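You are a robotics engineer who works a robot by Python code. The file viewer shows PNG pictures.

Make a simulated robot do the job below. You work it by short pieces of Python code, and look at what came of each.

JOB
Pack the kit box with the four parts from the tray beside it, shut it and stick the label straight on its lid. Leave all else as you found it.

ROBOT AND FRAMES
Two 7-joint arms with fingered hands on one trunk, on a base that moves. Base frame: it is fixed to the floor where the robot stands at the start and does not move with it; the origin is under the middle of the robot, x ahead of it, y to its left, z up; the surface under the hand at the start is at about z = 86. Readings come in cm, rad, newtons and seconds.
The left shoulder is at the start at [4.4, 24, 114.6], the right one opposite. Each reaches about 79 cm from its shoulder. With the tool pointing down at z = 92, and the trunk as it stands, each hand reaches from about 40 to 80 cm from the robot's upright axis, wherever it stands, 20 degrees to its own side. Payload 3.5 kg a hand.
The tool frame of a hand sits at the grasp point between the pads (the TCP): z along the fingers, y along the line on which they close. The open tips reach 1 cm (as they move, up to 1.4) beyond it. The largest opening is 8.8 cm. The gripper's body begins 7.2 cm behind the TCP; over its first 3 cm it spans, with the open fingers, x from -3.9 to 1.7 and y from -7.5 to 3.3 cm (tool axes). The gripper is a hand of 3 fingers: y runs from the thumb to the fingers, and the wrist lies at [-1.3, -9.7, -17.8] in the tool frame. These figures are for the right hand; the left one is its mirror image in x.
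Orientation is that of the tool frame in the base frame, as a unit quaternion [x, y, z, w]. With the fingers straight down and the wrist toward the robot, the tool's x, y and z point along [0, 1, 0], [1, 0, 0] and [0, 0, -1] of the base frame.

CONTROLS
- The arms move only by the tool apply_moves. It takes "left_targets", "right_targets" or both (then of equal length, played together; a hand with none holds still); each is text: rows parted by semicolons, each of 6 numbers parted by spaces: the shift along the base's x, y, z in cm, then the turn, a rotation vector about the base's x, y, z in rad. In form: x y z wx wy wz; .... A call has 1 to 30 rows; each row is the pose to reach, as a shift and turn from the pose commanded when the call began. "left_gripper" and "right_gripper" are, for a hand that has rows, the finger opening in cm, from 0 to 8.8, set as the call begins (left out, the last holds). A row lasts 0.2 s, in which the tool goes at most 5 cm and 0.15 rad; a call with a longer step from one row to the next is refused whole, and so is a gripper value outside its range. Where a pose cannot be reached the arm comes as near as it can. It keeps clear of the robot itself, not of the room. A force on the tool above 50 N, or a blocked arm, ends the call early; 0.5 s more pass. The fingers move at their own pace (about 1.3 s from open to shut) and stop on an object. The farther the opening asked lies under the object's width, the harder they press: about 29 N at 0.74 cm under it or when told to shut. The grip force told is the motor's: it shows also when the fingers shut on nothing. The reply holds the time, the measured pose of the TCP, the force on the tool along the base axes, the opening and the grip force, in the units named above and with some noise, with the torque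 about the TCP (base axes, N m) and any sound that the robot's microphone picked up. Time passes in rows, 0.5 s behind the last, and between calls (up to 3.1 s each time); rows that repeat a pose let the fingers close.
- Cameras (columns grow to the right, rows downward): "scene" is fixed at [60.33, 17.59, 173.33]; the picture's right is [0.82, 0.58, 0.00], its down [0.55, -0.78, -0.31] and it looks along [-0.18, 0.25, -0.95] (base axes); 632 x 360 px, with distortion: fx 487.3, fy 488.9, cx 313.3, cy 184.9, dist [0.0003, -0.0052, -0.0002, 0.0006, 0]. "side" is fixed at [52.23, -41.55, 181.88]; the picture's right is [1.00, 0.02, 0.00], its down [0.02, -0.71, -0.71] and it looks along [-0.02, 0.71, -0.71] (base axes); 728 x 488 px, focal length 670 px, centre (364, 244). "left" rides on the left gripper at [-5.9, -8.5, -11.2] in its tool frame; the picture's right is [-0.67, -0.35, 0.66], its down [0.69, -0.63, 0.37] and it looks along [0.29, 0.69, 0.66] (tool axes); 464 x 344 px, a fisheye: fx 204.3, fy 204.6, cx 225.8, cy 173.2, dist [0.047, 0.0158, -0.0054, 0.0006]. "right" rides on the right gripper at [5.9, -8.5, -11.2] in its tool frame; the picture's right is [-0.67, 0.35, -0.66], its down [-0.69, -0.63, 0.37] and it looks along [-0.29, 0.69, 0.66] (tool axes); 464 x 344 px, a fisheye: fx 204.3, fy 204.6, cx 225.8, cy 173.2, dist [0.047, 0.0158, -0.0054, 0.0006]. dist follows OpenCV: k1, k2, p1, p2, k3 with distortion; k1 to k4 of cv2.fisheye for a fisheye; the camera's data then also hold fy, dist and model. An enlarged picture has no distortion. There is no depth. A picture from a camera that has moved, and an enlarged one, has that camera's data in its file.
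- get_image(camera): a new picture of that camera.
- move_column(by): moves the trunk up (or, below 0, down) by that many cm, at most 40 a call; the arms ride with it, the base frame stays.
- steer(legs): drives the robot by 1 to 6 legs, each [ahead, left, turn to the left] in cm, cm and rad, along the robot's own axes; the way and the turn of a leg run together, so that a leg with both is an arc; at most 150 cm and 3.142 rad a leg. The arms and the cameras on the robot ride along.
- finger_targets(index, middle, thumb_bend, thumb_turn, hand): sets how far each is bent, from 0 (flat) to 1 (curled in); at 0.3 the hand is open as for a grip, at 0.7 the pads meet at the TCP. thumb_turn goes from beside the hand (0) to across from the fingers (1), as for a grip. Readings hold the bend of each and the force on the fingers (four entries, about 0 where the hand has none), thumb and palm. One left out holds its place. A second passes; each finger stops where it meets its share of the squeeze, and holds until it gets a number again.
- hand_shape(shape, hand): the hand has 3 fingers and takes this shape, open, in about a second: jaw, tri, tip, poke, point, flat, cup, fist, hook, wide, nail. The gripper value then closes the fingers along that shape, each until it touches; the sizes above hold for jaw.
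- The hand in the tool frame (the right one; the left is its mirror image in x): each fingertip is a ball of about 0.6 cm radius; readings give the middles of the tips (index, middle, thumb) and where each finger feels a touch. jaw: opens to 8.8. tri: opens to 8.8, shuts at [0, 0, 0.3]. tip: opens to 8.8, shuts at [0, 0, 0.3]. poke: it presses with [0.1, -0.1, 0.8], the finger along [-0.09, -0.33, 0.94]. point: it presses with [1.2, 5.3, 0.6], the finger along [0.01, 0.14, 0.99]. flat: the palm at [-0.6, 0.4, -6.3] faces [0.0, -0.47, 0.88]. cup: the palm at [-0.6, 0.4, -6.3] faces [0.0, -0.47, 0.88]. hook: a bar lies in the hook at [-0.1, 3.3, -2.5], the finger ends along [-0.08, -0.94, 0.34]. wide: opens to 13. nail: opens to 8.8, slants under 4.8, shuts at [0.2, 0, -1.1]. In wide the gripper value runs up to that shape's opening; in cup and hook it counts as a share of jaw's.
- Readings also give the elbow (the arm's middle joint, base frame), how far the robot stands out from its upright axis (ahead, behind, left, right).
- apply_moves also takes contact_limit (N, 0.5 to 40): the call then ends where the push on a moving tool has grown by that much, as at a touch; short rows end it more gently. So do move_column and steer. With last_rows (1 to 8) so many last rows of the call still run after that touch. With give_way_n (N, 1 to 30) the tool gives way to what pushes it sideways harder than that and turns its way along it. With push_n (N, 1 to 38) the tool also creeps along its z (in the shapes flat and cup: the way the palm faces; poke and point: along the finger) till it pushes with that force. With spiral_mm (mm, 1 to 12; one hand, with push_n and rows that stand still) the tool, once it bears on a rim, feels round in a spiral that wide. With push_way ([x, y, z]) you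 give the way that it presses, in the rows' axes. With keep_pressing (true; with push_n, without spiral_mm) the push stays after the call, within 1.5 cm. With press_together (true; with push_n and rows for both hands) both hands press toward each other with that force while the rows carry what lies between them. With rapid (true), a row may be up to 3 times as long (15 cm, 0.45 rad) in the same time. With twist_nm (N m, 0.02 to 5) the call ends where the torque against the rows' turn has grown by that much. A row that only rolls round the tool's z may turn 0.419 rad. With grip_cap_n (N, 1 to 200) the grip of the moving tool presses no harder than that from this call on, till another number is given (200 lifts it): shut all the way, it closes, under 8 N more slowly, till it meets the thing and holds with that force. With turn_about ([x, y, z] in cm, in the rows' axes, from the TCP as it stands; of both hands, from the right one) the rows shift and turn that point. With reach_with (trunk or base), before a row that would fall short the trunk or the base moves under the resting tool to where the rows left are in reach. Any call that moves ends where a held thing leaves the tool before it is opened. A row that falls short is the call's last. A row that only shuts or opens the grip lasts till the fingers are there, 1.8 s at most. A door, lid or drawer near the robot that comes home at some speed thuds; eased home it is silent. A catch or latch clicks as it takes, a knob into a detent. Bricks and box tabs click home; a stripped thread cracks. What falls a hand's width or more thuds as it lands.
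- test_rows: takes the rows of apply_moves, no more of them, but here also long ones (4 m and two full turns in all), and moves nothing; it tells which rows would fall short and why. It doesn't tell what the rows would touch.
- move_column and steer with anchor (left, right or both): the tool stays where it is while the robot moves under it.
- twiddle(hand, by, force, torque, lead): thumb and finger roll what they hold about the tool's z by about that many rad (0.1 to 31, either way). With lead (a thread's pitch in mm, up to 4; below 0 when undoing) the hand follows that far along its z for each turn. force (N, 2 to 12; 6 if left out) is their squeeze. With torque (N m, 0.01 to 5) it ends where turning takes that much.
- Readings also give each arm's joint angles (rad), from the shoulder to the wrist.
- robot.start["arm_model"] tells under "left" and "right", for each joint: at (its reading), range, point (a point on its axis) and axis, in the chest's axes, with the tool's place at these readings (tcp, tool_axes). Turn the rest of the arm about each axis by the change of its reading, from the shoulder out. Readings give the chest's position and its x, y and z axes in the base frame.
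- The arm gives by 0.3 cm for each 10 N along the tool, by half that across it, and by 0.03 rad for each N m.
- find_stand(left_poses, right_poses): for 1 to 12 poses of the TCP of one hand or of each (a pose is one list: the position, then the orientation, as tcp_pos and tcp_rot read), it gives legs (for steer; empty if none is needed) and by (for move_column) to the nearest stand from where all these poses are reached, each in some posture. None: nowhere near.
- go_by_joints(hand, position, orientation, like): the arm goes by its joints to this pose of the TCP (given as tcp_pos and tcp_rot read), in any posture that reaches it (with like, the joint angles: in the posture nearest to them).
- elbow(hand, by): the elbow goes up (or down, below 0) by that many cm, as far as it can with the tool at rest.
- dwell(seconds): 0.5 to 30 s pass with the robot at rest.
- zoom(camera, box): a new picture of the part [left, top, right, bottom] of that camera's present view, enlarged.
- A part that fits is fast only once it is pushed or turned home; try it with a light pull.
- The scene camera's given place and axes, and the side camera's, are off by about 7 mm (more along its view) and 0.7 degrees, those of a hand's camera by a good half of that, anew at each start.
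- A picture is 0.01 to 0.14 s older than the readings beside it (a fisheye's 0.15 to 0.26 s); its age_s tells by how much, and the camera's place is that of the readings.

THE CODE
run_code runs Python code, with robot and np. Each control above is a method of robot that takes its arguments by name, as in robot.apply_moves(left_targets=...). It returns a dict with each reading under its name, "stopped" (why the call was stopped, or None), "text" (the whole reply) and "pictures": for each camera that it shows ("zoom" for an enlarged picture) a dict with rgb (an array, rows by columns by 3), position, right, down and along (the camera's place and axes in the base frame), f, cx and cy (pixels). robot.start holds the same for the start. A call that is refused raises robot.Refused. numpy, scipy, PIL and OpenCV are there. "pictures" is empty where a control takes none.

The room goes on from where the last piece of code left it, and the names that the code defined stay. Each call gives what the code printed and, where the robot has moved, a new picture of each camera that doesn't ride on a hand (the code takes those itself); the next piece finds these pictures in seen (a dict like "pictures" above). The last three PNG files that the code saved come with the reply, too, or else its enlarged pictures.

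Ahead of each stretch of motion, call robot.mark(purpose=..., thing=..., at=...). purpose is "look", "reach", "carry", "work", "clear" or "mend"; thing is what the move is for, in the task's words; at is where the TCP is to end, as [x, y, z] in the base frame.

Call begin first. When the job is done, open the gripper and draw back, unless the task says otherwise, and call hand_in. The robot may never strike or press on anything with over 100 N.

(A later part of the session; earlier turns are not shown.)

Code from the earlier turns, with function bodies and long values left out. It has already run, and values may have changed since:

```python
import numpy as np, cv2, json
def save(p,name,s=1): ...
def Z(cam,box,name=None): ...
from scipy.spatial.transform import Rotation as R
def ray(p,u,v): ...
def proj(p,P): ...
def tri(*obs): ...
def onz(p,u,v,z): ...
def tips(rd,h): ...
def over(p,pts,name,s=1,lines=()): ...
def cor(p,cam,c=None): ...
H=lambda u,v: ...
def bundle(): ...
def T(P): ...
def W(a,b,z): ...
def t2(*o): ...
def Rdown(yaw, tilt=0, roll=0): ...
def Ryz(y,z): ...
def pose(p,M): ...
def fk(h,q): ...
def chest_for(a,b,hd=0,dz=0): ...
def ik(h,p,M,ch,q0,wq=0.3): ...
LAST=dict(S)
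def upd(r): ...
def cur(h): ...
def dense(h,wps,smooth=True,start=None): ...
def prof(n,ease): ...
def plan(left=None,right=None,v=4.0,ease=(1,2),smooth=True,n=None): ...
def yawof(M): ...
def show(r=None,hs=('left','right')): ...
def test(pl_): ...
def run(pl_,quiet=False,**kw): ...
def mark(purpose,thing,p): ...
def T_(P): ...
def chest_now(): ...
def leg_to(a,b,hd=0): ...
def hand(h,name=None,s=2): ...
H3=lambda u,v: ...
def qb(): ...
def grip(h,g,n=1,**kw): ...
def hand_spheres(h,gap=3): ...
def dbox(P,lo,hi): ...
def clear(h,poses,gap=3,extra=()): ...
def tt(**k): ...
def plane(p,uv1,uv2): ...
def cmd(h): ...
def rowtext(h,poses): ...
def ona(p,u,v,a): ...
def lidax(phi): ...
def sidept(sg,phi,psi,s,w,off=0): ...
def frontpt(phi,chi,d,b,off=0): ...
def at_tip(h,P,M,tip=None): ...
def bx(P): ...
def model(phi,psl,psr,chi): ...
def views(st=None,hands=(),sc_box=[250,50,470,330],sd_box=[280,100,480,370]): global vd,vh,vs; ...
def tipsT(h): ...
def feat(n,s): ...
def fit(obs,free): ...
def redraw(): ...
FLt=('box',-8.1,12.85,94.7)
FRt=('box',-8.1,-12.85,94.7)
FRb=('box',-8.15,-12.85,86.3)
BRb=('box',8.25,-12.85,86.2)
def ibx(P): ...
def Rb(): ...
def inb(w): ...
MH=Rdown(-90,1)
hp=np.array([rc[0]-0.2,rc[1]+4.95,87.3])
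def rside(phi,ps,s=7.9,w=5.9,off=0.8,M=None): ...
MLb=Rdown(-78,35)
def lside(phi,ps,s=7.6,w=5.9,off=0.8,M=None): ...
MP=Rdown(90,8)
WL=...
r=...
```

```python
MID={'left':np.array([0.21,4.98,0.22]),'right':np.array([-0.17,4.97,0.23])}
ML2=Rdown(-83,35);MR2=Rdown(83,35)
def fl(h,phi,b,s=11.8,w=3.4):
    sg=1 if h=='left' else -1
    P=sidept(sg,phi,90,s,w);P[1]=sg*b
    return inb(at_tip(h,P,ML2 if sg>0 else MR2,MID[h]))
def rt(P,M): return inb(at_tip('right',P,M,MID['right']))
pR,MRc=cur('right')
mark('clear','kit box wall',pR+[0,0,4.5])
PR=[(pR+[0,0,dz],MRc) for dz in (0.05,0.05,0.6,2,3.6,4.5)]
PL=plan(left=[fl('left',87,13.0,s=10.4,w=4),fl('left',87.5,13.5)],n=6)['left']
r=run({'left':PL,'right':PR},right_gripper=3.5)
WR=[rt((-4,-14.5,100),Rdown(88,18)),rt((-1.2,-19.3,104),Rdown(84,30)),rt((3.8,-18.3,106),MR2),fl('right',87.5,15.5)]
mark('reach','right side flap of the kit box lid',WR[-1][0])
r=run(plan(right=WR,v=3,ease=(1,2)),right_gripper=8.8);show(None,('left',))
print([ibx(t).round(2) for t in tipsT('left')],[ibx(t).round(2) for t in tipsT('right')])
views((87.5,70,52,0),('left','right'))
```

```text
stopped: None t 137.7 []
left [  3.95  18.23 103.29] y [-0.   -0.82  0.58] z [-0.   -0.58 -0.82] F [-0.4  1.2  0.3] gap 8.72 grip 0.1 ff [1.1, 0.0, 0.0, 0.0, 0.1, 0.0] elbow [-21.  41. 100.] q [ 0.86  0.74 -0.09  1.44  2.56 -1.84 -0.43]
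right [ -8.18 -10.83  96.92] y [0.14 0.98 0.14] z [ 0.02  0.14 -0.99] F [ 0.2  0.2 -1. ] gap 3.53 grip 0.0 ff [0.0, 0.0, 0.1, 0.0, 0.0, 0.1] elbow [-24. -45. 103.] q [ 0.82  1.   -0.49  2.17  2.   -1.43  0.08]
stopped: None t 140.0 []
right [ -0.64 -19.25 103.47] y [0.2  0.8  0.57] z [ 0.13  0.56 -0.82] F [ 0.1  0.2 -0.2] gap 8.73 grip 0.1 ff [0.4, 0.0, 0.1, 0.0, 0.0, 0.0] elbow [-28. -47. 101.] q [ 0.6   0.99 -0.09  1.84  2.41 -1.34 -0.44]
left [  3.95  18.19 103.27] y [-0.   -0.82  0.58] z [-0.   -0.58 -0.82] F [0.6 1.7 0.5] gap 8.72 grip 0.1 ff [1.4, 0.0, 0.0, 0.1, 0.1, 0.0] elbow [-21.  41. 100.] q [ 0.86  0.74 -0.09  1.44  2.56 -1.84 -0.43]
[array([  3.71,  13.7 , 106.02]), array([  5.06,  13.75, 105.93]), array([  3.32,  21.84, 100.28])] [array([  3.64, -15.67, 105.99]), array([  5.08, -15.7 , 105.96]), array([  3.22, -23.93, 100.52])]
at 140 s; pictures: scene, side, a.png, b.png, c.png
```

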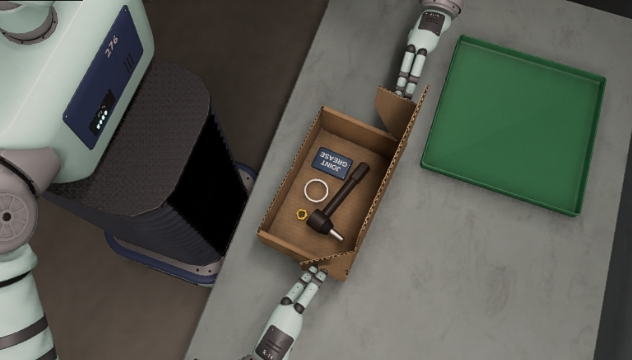

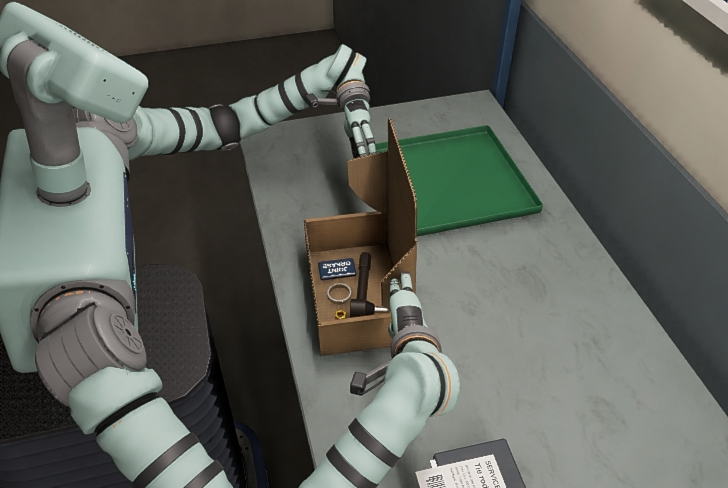

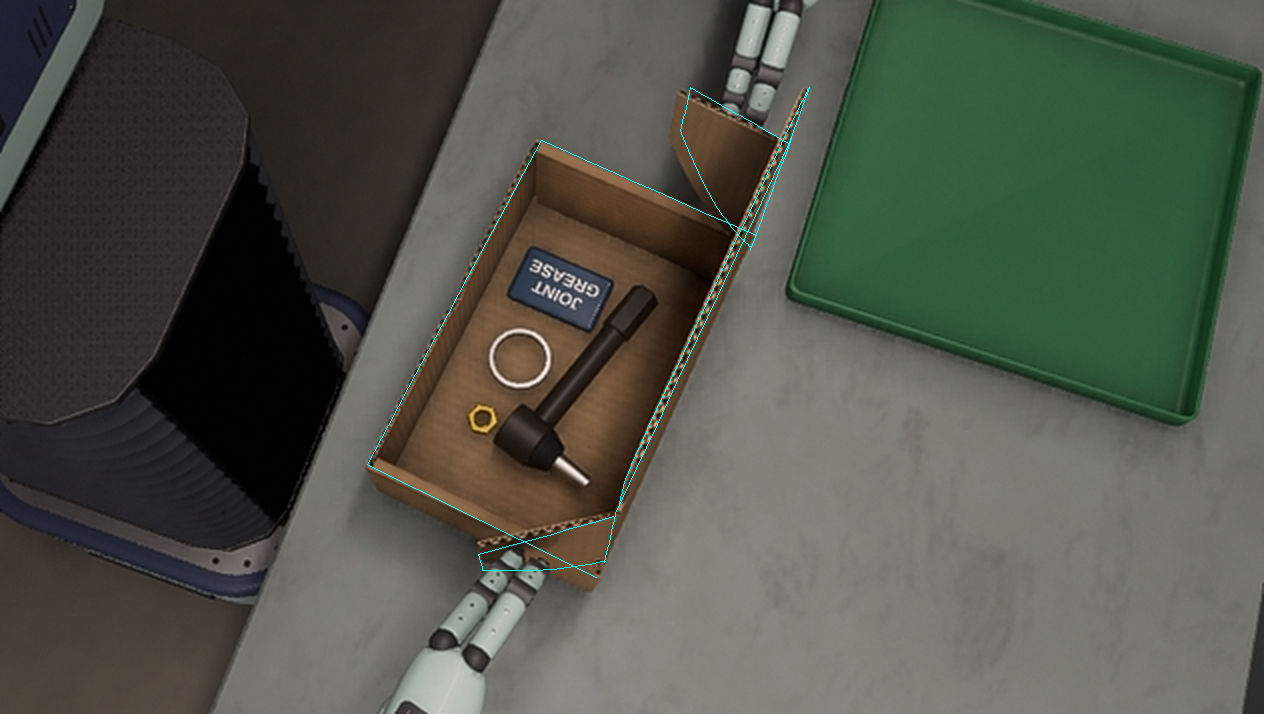

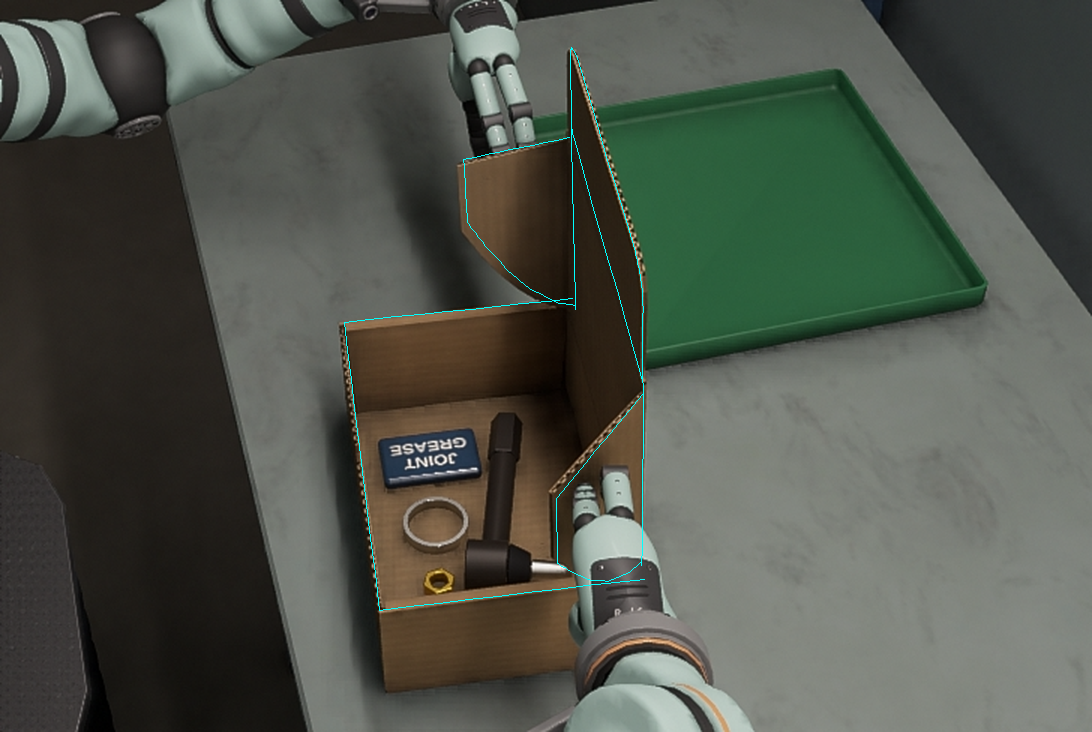

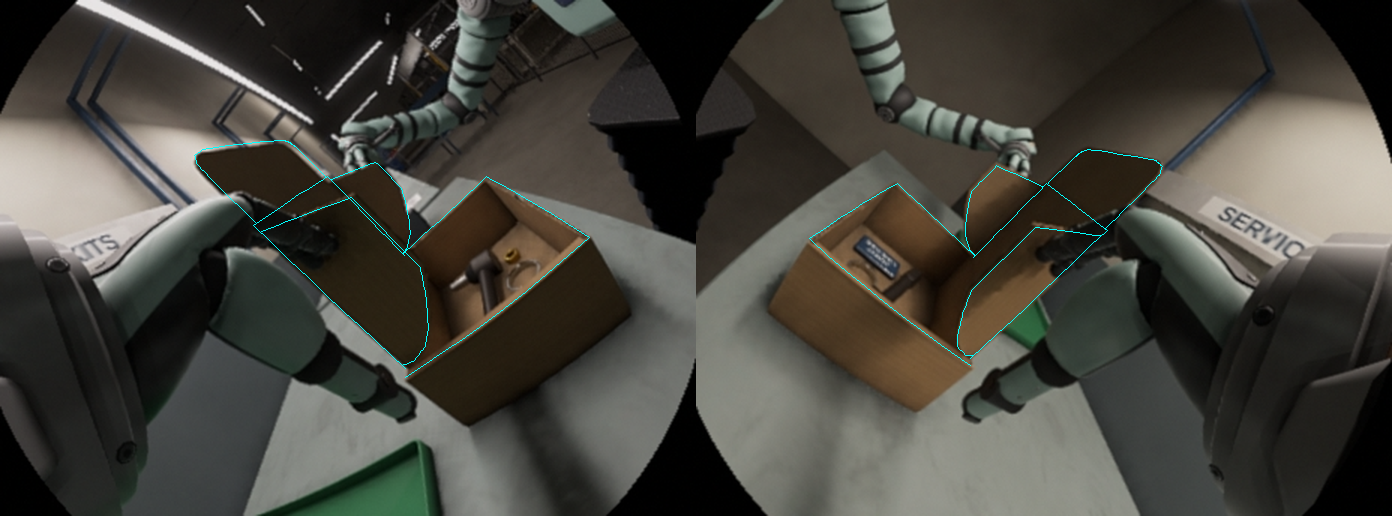

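```python
mark('work','lid of the kit box',fl('left',35,11.7)[0])
seq=[(87,13.0,13.6),(85,12.2,12.2),(82,11.6,11.6),(77,11.6,11.6)]
PL=[];PR=[]
last=(87.5,13.5,15.5)
for s_,k in zip(seq,(3,2,2,2)):
    for t in np.arange(1,k+1)/k:
        ph,bl,br=np.array(last)*(1-t)+np.array(s_)*t
        PL.append(fl('left',ph,bl));PR.append(fl('right',ph,br))
    last=s_
r=run({'left':PL,'right':PR})
print([ibx(t).round(2) for t in tipsT('left')],[ibx(t).round(2) for t in tipsT('right')])
views((77,95,95,0),('left','right'))
```

```text
stopped: None t 142.3 []
left [  1.55  16.28 102.7 ] y [ 0.01 -0.82  0.57] z [ 0.   -0.57 -0.82] F [0.9 1.2 0.3] gap 8.8 grip 0.1 ff [1.3, 0.4, 0.0, 0.0, 0.0, 0.0] elbow [-22.  41.  98.] q [ 0.78  0.73 -0.08  1.59  2.5  -1.76 -0.39]
right [ -2.17 -15.03 102.7 ] y [0.2  0.8  0.57] z [ 0.14  0.56 -0.82] F [-0.7 -1.2  0.9] gap 8.58 grip 0.1 ff [1.6, 0.1, 0.0, 0.0, 0.1, 0.0] elbow [-28. -46.  99.] q [ 0.59  0.93 -0.14  1.96  2.26 -1.24 -0.36]
[array([  1.69,  11.31, 105.6 ]), array([  2.95,  11.56, 105.33]), array([ 1.11, 19.67, 99.74])] [array([  1.55, -11.47, 105.58]), array([  3.07, -11.69, 105.19]), array([  1.17, -19.95,  99.76])]
at 142 s; pictures: scene, side, a.png, b.png, c.png
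```

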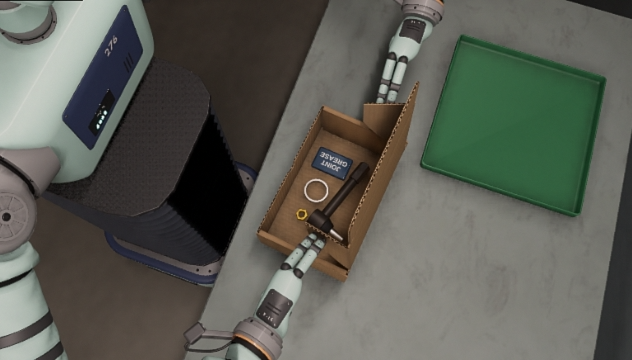

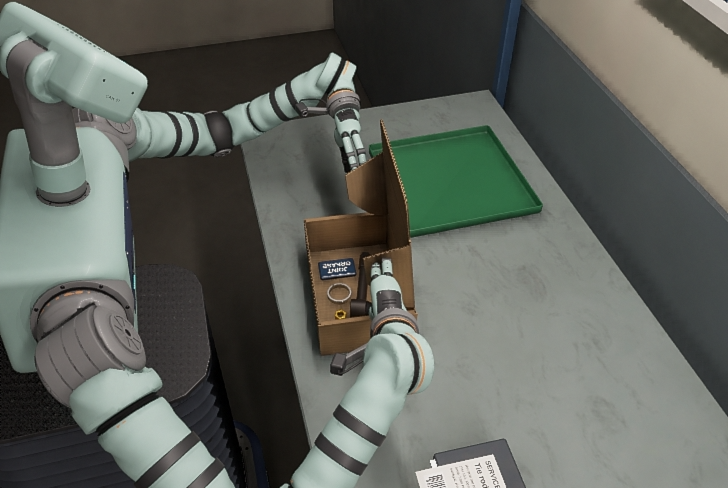

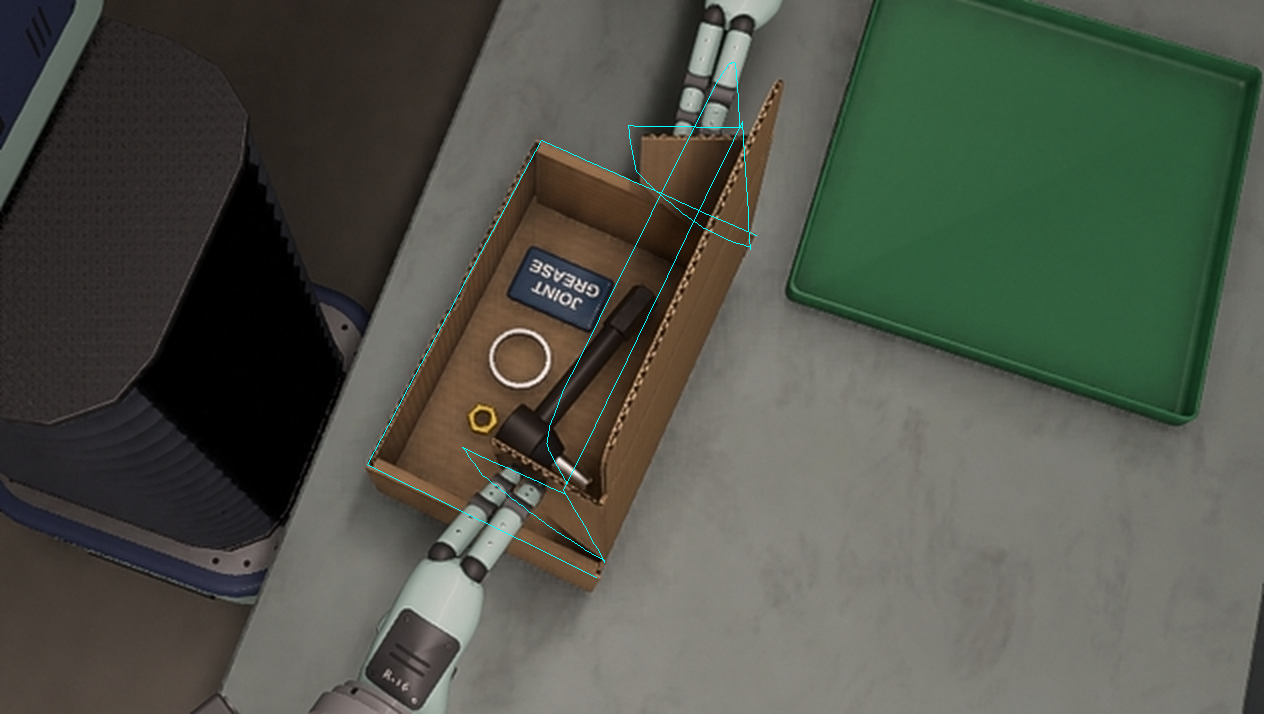

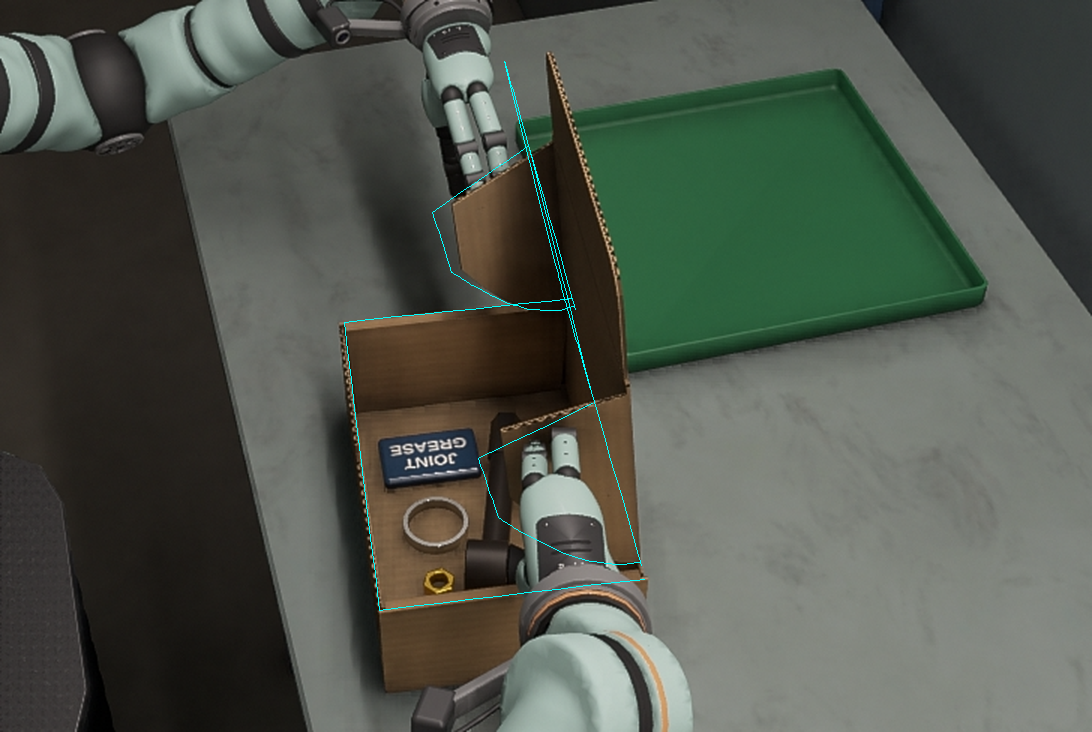

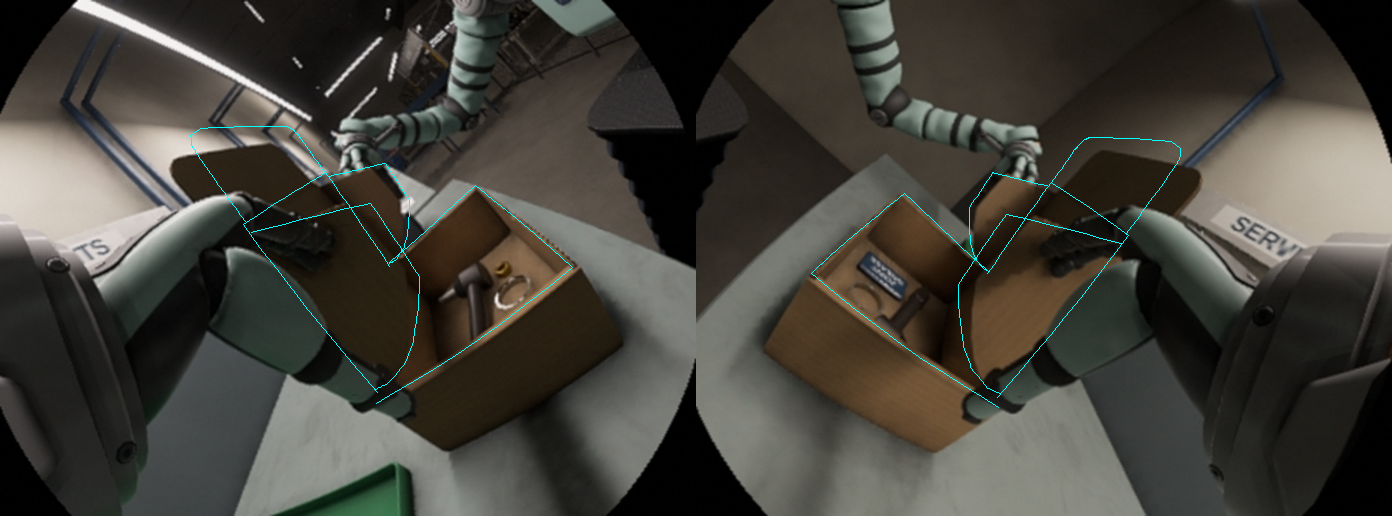

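```python
fit([(vs,2,(541,141),FLt),(vs,2,(367,465),FRt),(vs,2,(641,137),('L',12.6,7.3)),(vs,2,(493,441),('R',12.6,7.3)),(vs,2,(598,499),('R',15.2,0.1)),(vs,2,(591,590),BRb),
(vd,1.5,(343,324),FLt),(vd,1.5,(380,610),FRt),(vd,1.5,(386,691),FRb),(vd,1.5,(453,203),('L',12.6,7.3)),(vd,1.5,(502,431),('R',12.6,7.3)),(vd,1.5,(626,395),('R',15.2,0.1))],['da','db','yaw','phi','psr','psl'])
def Rlid(phi): return R.from_euler('y',-(90-phi),degrees=True).as_matrix()
print(Rlid(45)@[0,0,1],lidax(45))
def lp(phi,b=11.45,s=10.9,w=5.2,tilt=6):
    P=sidept(1,phi,90,s,w);P[1]=b
    return inb((P,Rlid(phi)@Rdown(-90,tilt)))
def lt(P,M): return inb(at_tip('left',P,M,MID['left']))
WL=[lt((2.4,14.3,107.5),Rdown(-86,30)),lt((2.3,13.3,110.8),Rdown(-88,18)),lp(87,12.3,s=15.2),lp(87,12.2)]
P1=plan(left=WL,v=2.5,ease=(1,2));test(P1)
for p,M in P1['left']: print([ibx(p+M@t).round(1).tolist() for t in np.array(LAST['left_fingertips'])])
test(plan(left=WL+[lp(ph) for ph in(87,70,55,41)],right=[fl('right',ph,11.7) for ph in(84,70,55,41)],v=4))
```

```text
{'da': -1.97, 'db': 1.0, 'yaw': -6.47, 'phi': 83.94, 'psl': 101.57, 'psr': 101.27, 'chi': -3.12} res [-0.8, -1.0, 0.6, -0.2, 2.0, -0.5, -0.0, -0.3, -0.0, 3.2, 0.0, 0.7, -0.9, -1.2, 0.2, 0.0, 0.3, 0.6, 0.4, 0.7, -0.2, 0.2, -0.7, -0.4]
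[-0.70710678  0.          0.70710678] (array([-0.70710678,  0.        ,  0.70710678]), array([-0.70710678,  0.        , -0.70710678]))
{'left': 11} every row is in reach
left fingertips at the last pose, as now bent (base frame): [[49.8, 47.4, 105.7], [51.2, 47.8, 105.5], [48.7, 57.5, 104.6]]
[[1.8, 12.2, 106.1], [3.1, 12.4, 105.8], [1.4, 20.7, 100.4]]
[[1.8, 13.9, 107.2], [3.1, 14.1, 107.0], [1.6, 22.6, 101.9]]
[[1.7, 13.9, 108.7], [3.0, 14.1, 108.5], [1.7, 23.0, 104.1]]
[[1.7, 13.6, 110.3], [2.9, 13.8, 110.1], [1.7, 23.0, 106.4]]
[[1.6, 13.1, 111.0], [2.9, 13.3, 110.8], [1.8, 22.8, 107.8]]
[[1.6, 11.4, 110.7], [2.9, 11.6, 110.5], [1.9, 21.3, 108.2]]
[[1.7, 9.0, 110.4], [3.0, 9.2, 110.2], [2.1, 19.1, 108.5]]
[[1.7, 7.1, 110.0], [3.0, 7.4, 109.9], [2.3, 17.3, 108.9]]
[[1.8, 7.0, 108.0], [3.1, 7.2, 107.9], [2.4, 17.2, 106.9]]
[[1.9, 7.0, 106.4], [3.2, 7.2, 106.3], [2.5, 17.1, 105.4]]
[[2.0, 7.0, 105.7], [3.2, 7.2, 105.5], [2.5, 17.1, 104.6]]
{'left': 14, 'right': 14} every row is in reach
left fingertips at the last pose, as now bent (base frame): [[44.0, 45.6, 97.8], [45.1, 46.0, 98.7], [43.4, 55.8, 97.5]]
right fingertips at the last pose, as now bent (base frame): [[47.4, 28.2, 100.1], [48.9, 28.3, 99.7], [48.5, 19.8, 94.2]]
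at 142 s; pictures: scene, side
```

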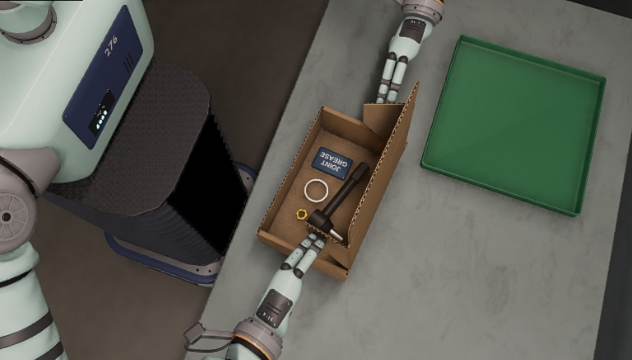

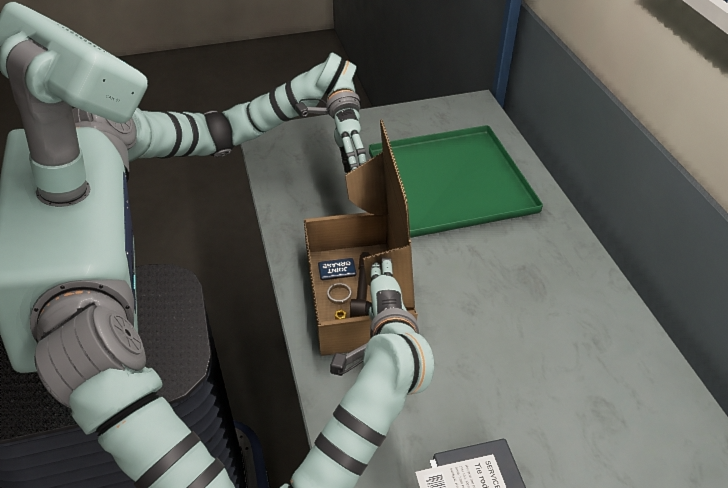

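```python
mark('reach','left side flap of the kit box lid',lp(87)[0])
r=run(P1)
views(None,('left',))
z9=vh['left'];print([ibx(t).round(2) for t in tipsT('left')],[ibx(t).round(2) for t in tipsT('right')],LAST['right_finger forces'])
```

```text
stopped: None t 145.5 []
left [  2.    12.73 105.44] y [-0.12 -0.99  0.11] z [ 0.03 -0.11 -0.99] F [ 0.3 -0.4 -1.1] gap 8.61 grip 0.1 ff [0.0, 0.1, 0.0, 0.0, 0.0, 0.0] elbow [-16.  39. 107.] q [ 1.16  0.8  -0.41  1.6   2.4  -1.96 -0.12]
[array([  2.1 ,   7.16, 105.7 ]), array([  3.42,   7.1 , 105.73]), array([  2.71,  17.06, 104.78])] [array([  1.69, -11.83, 105.26]), array([  3.09, -11.9 , 105.31]), array([  1.1 , -20.09,  99.71])] [0.1, 1.9, 0.1, 0.1, 0.0, 0.0]
at 145 s; pictures: scene, side, a.png, b.png, c.png
```

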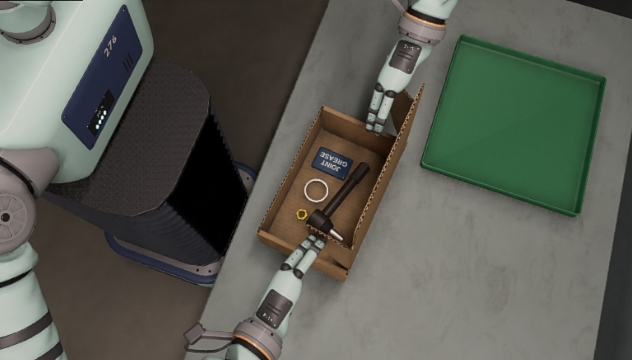

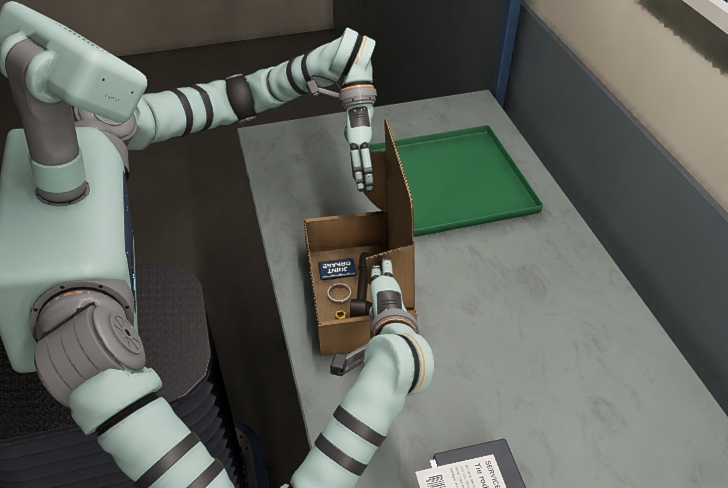

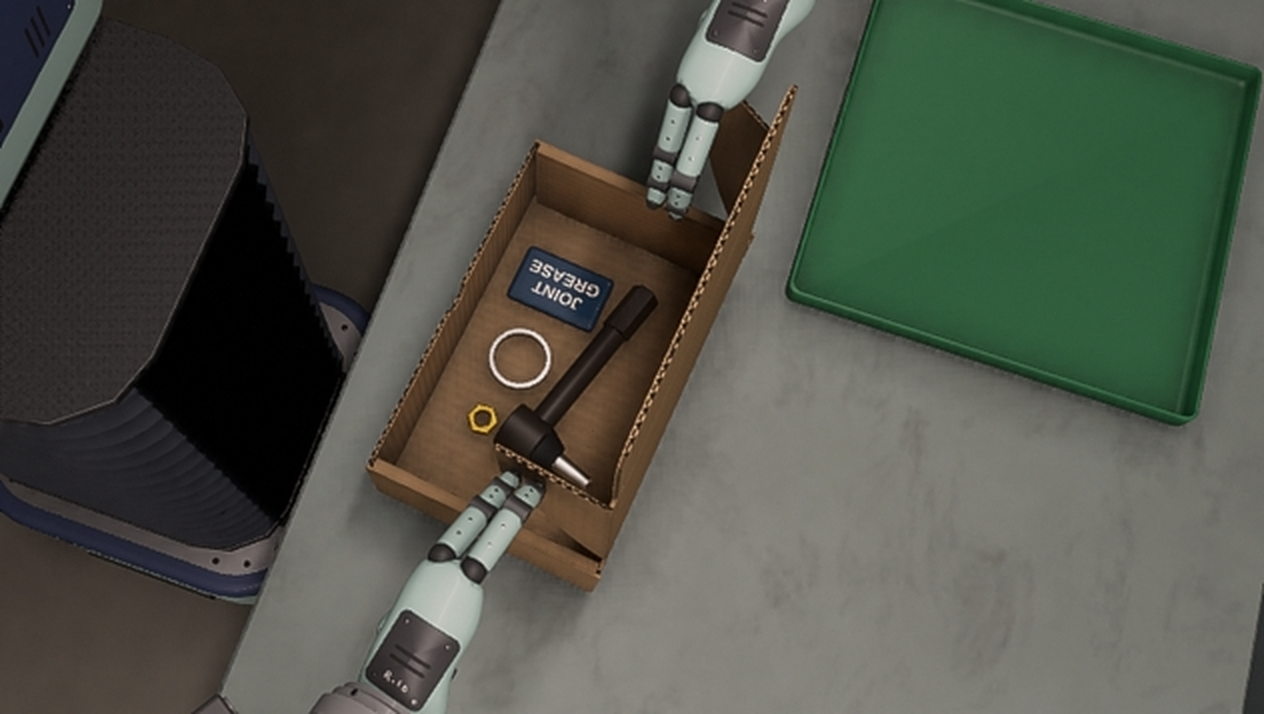

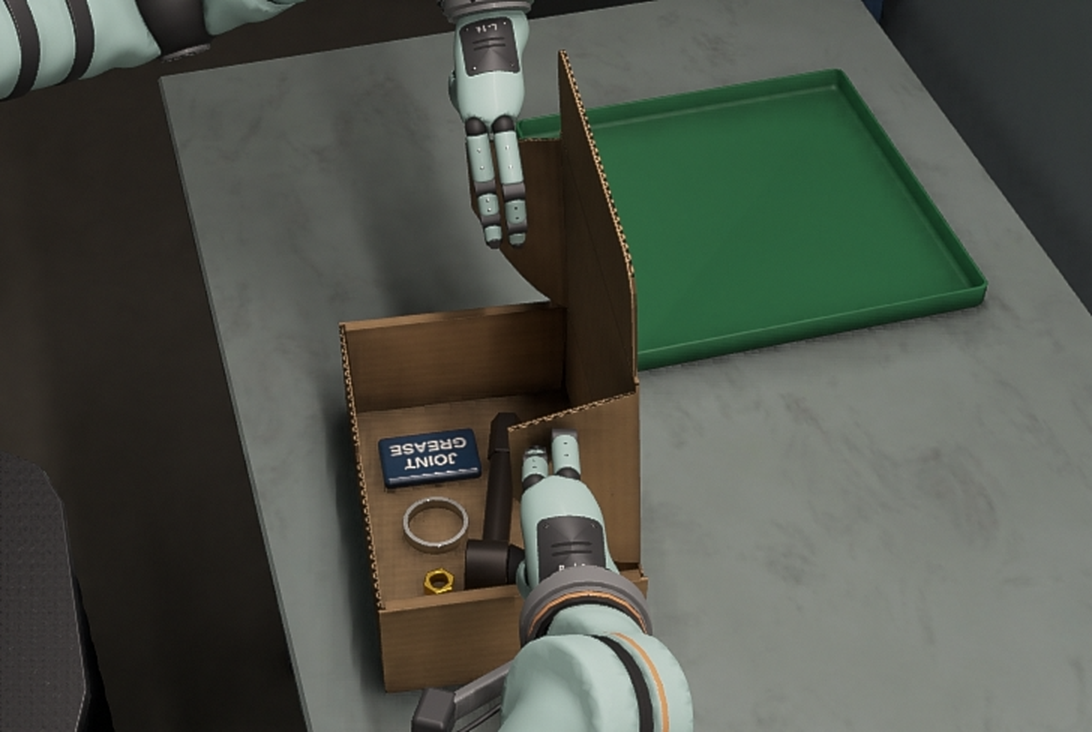

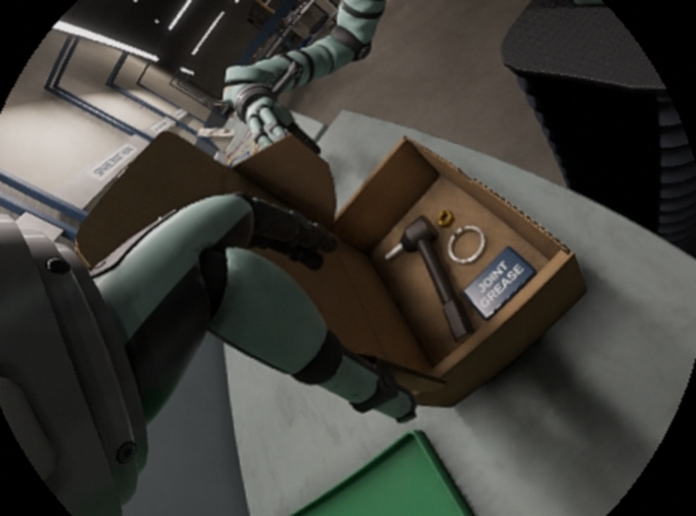

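```python
mark('work','lid of the kit box',lp(41)[0])
PL=plan(left=[lp(86.5,11.45)],n=4)['left'];PL+=[PL[-1]]*5
r=run({'left':PL},left_gripper=0,grip_cap_n=16);print([ibx(t).round(2) for t in tipsT('left')])
if LAST['left_finger forces'][4]>4:
    phs=[85,82,78,74,70,67,65]
    r=run({'left':[lp(ph) for ph in phs],'right':[fl('right',ph,11.75,s=11.2,w=w) for ph,w in zip(phs,np.linspace(5,4.4,7))]})
print([ibx(t).round(2) for t in tipsT('left')],[ibx(t).round(2) for t in tipsT('right')])
views((65,93,98,0),('left','right'))
```

```text
stopped: None t 147.7 []
left [  1.53  12.15 105.17] y [-0.12 -0.99  0.11] z [ 0.05 -0.11 -0.99] F [-0.5  0.4  0.1] gap 4.91 grip 0.1 ff [0.0, 0.0, 0.0, 0.1, 0.2, 0.1] elbow [-16.  39. 107.] q [ 1.15  0.79 -0.41  1.63  2.37 -1.94 -0.12]
[array([  1.72,  10.2 , 104.92]), array([  3.09,   9.49, 105.16]), array([  2.23,  16.26, 104.48])]
[array([  1.72,  10.2 , 104.92]), array([  3.09,   9.49, 105.16]), array([  2.23,  16.26, 104.48])] [array([  1.6 , -11.83, 105.42]), array([  3.  , -11.91, 105.47]), array([  1.01, -20.09,  99.87])]
at 150 s; pictures: scene, side, a.png, b.png, c.png
```

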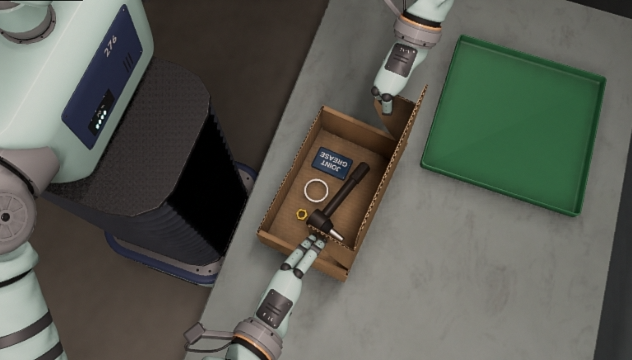

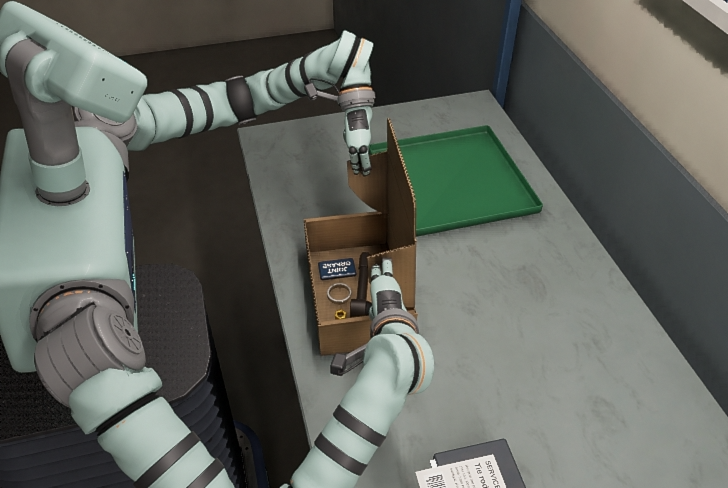

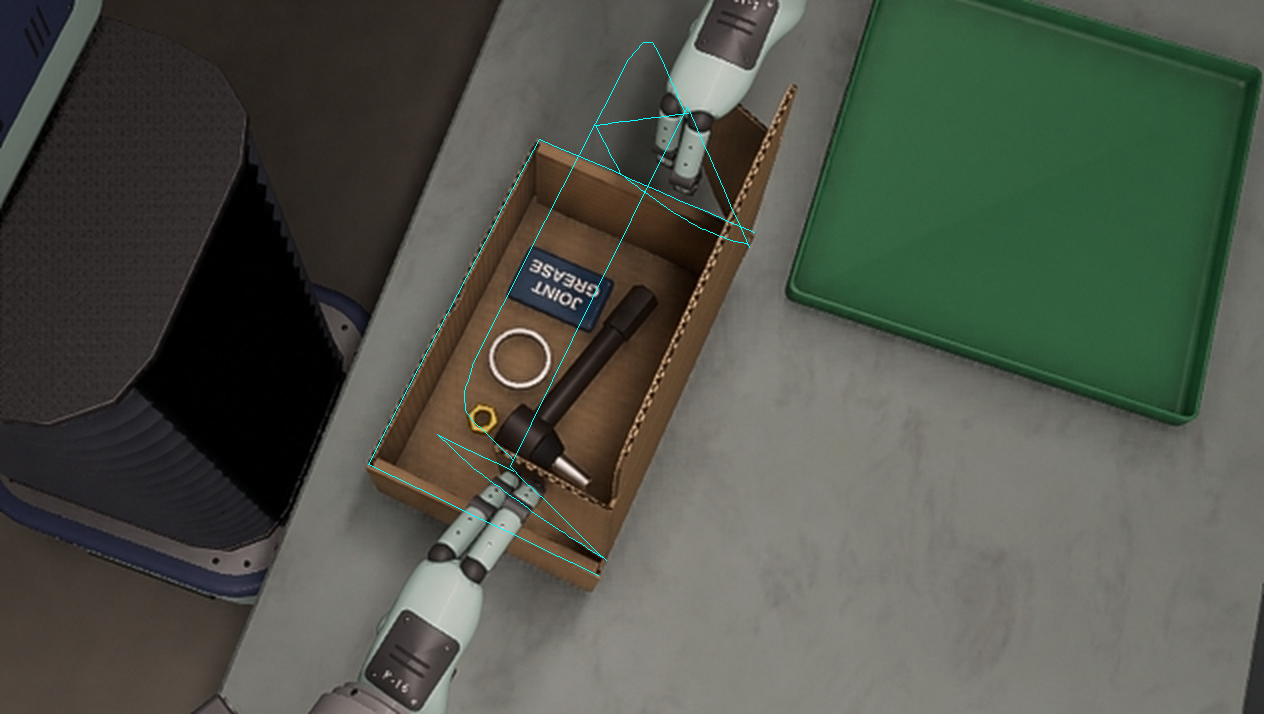

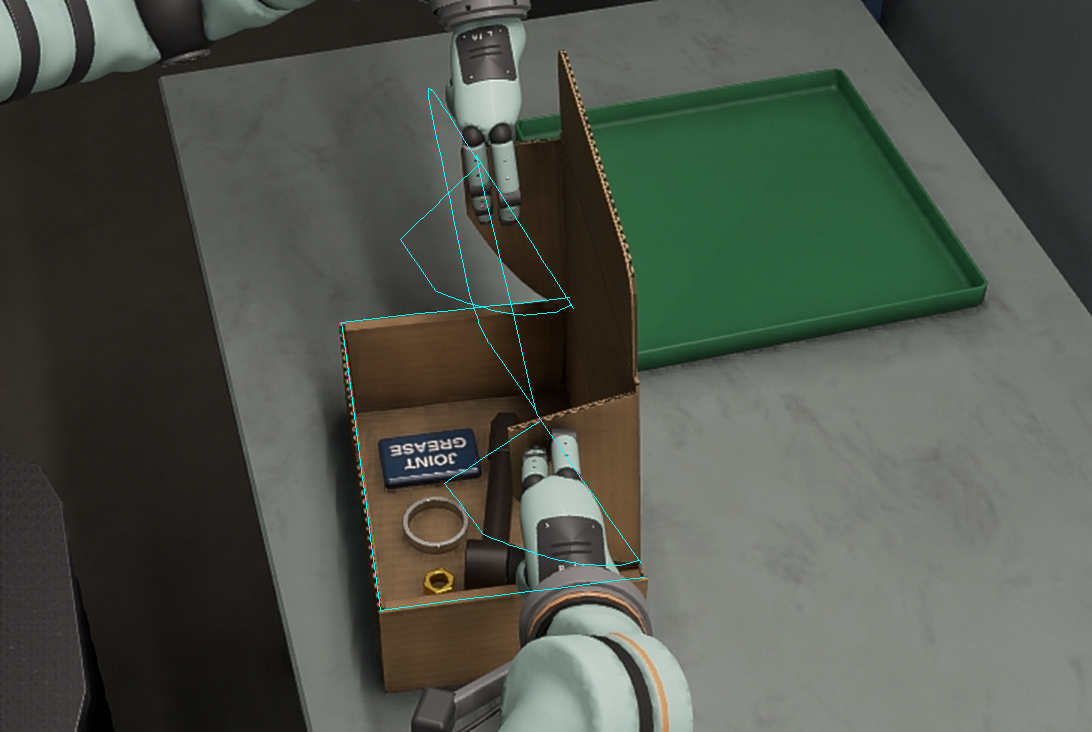

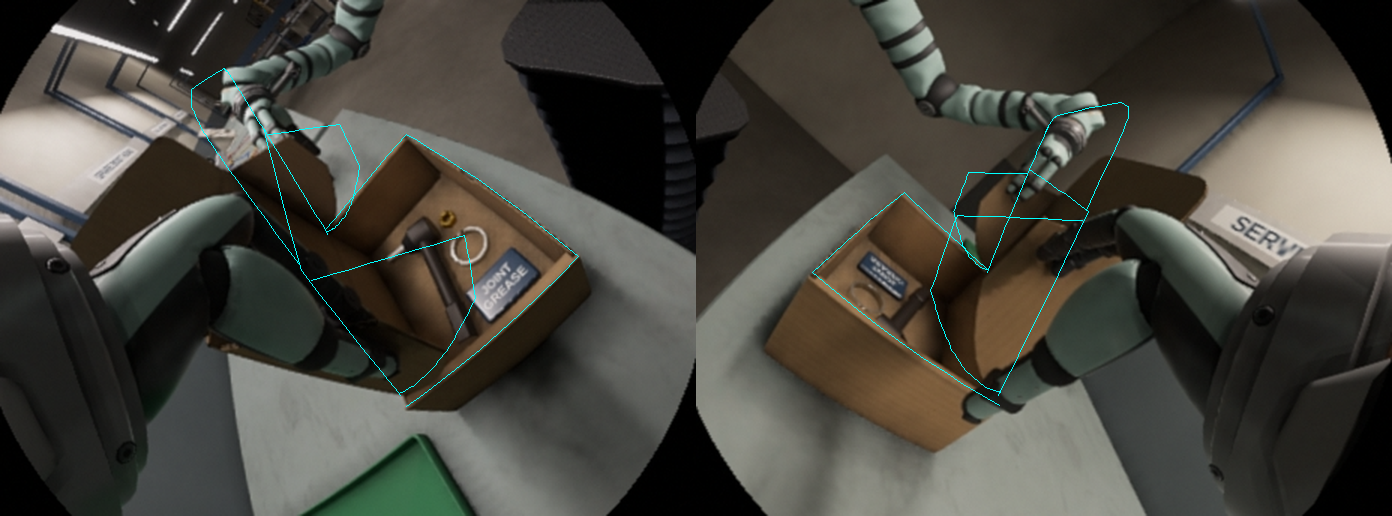

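```python
r=upd(robot.dwell(seconds=0.5));show(r);print(LAST['left_fingertips'],LAST['left_bend']);print([ibx(t).round(2) for t in tipsT('left')])
views((87,60,98,0),('left','right'))
```

```text
stopped: None t 150.1 []
left [  1.56  12.17 105.12] y [-0.12 -0.99  0.1 ] z [ 0.05 -0.11 -0.99] F [ 0.5  0.1 -0.1] gap 0.27 grip 11.2 ff [4.0, 1.1, 0.0, 0.0, 5.6, 0.0] elbow [-16.  39. 107.] q [ 1.15  0.79 -0.41  1.63  2.37 -1.94 -0.12]
right [ -2.24 -15.05 102.81] y [0.2  0.8  0.57] z [ 0.14  0.56 -0.82] F [ 0.  -1.8 -0.1] gap 8.54 grip 0.1 ff [0.1, 1.4, 0.1, 0.1, 0.1, 0.1] elbow [-28. -46.  99.] q [ 0.59  0.93 -0.14  1.96  2.26 -1.24 -0.36]
[[-0.38, -1.04, -0.22], [0.8, -0.57, 0.1], [-0.1, -2.0, 0.14]] [0.75, 0.74, 0.6, 1.0]
[array([  1.86,  12.56, 105.21]), array([  3.05,  12.05, 105.01]), array([  2.17,  13.47, 104.77])]
at 150 s; pictures: scene, side, a.png, b.png, c.png
```

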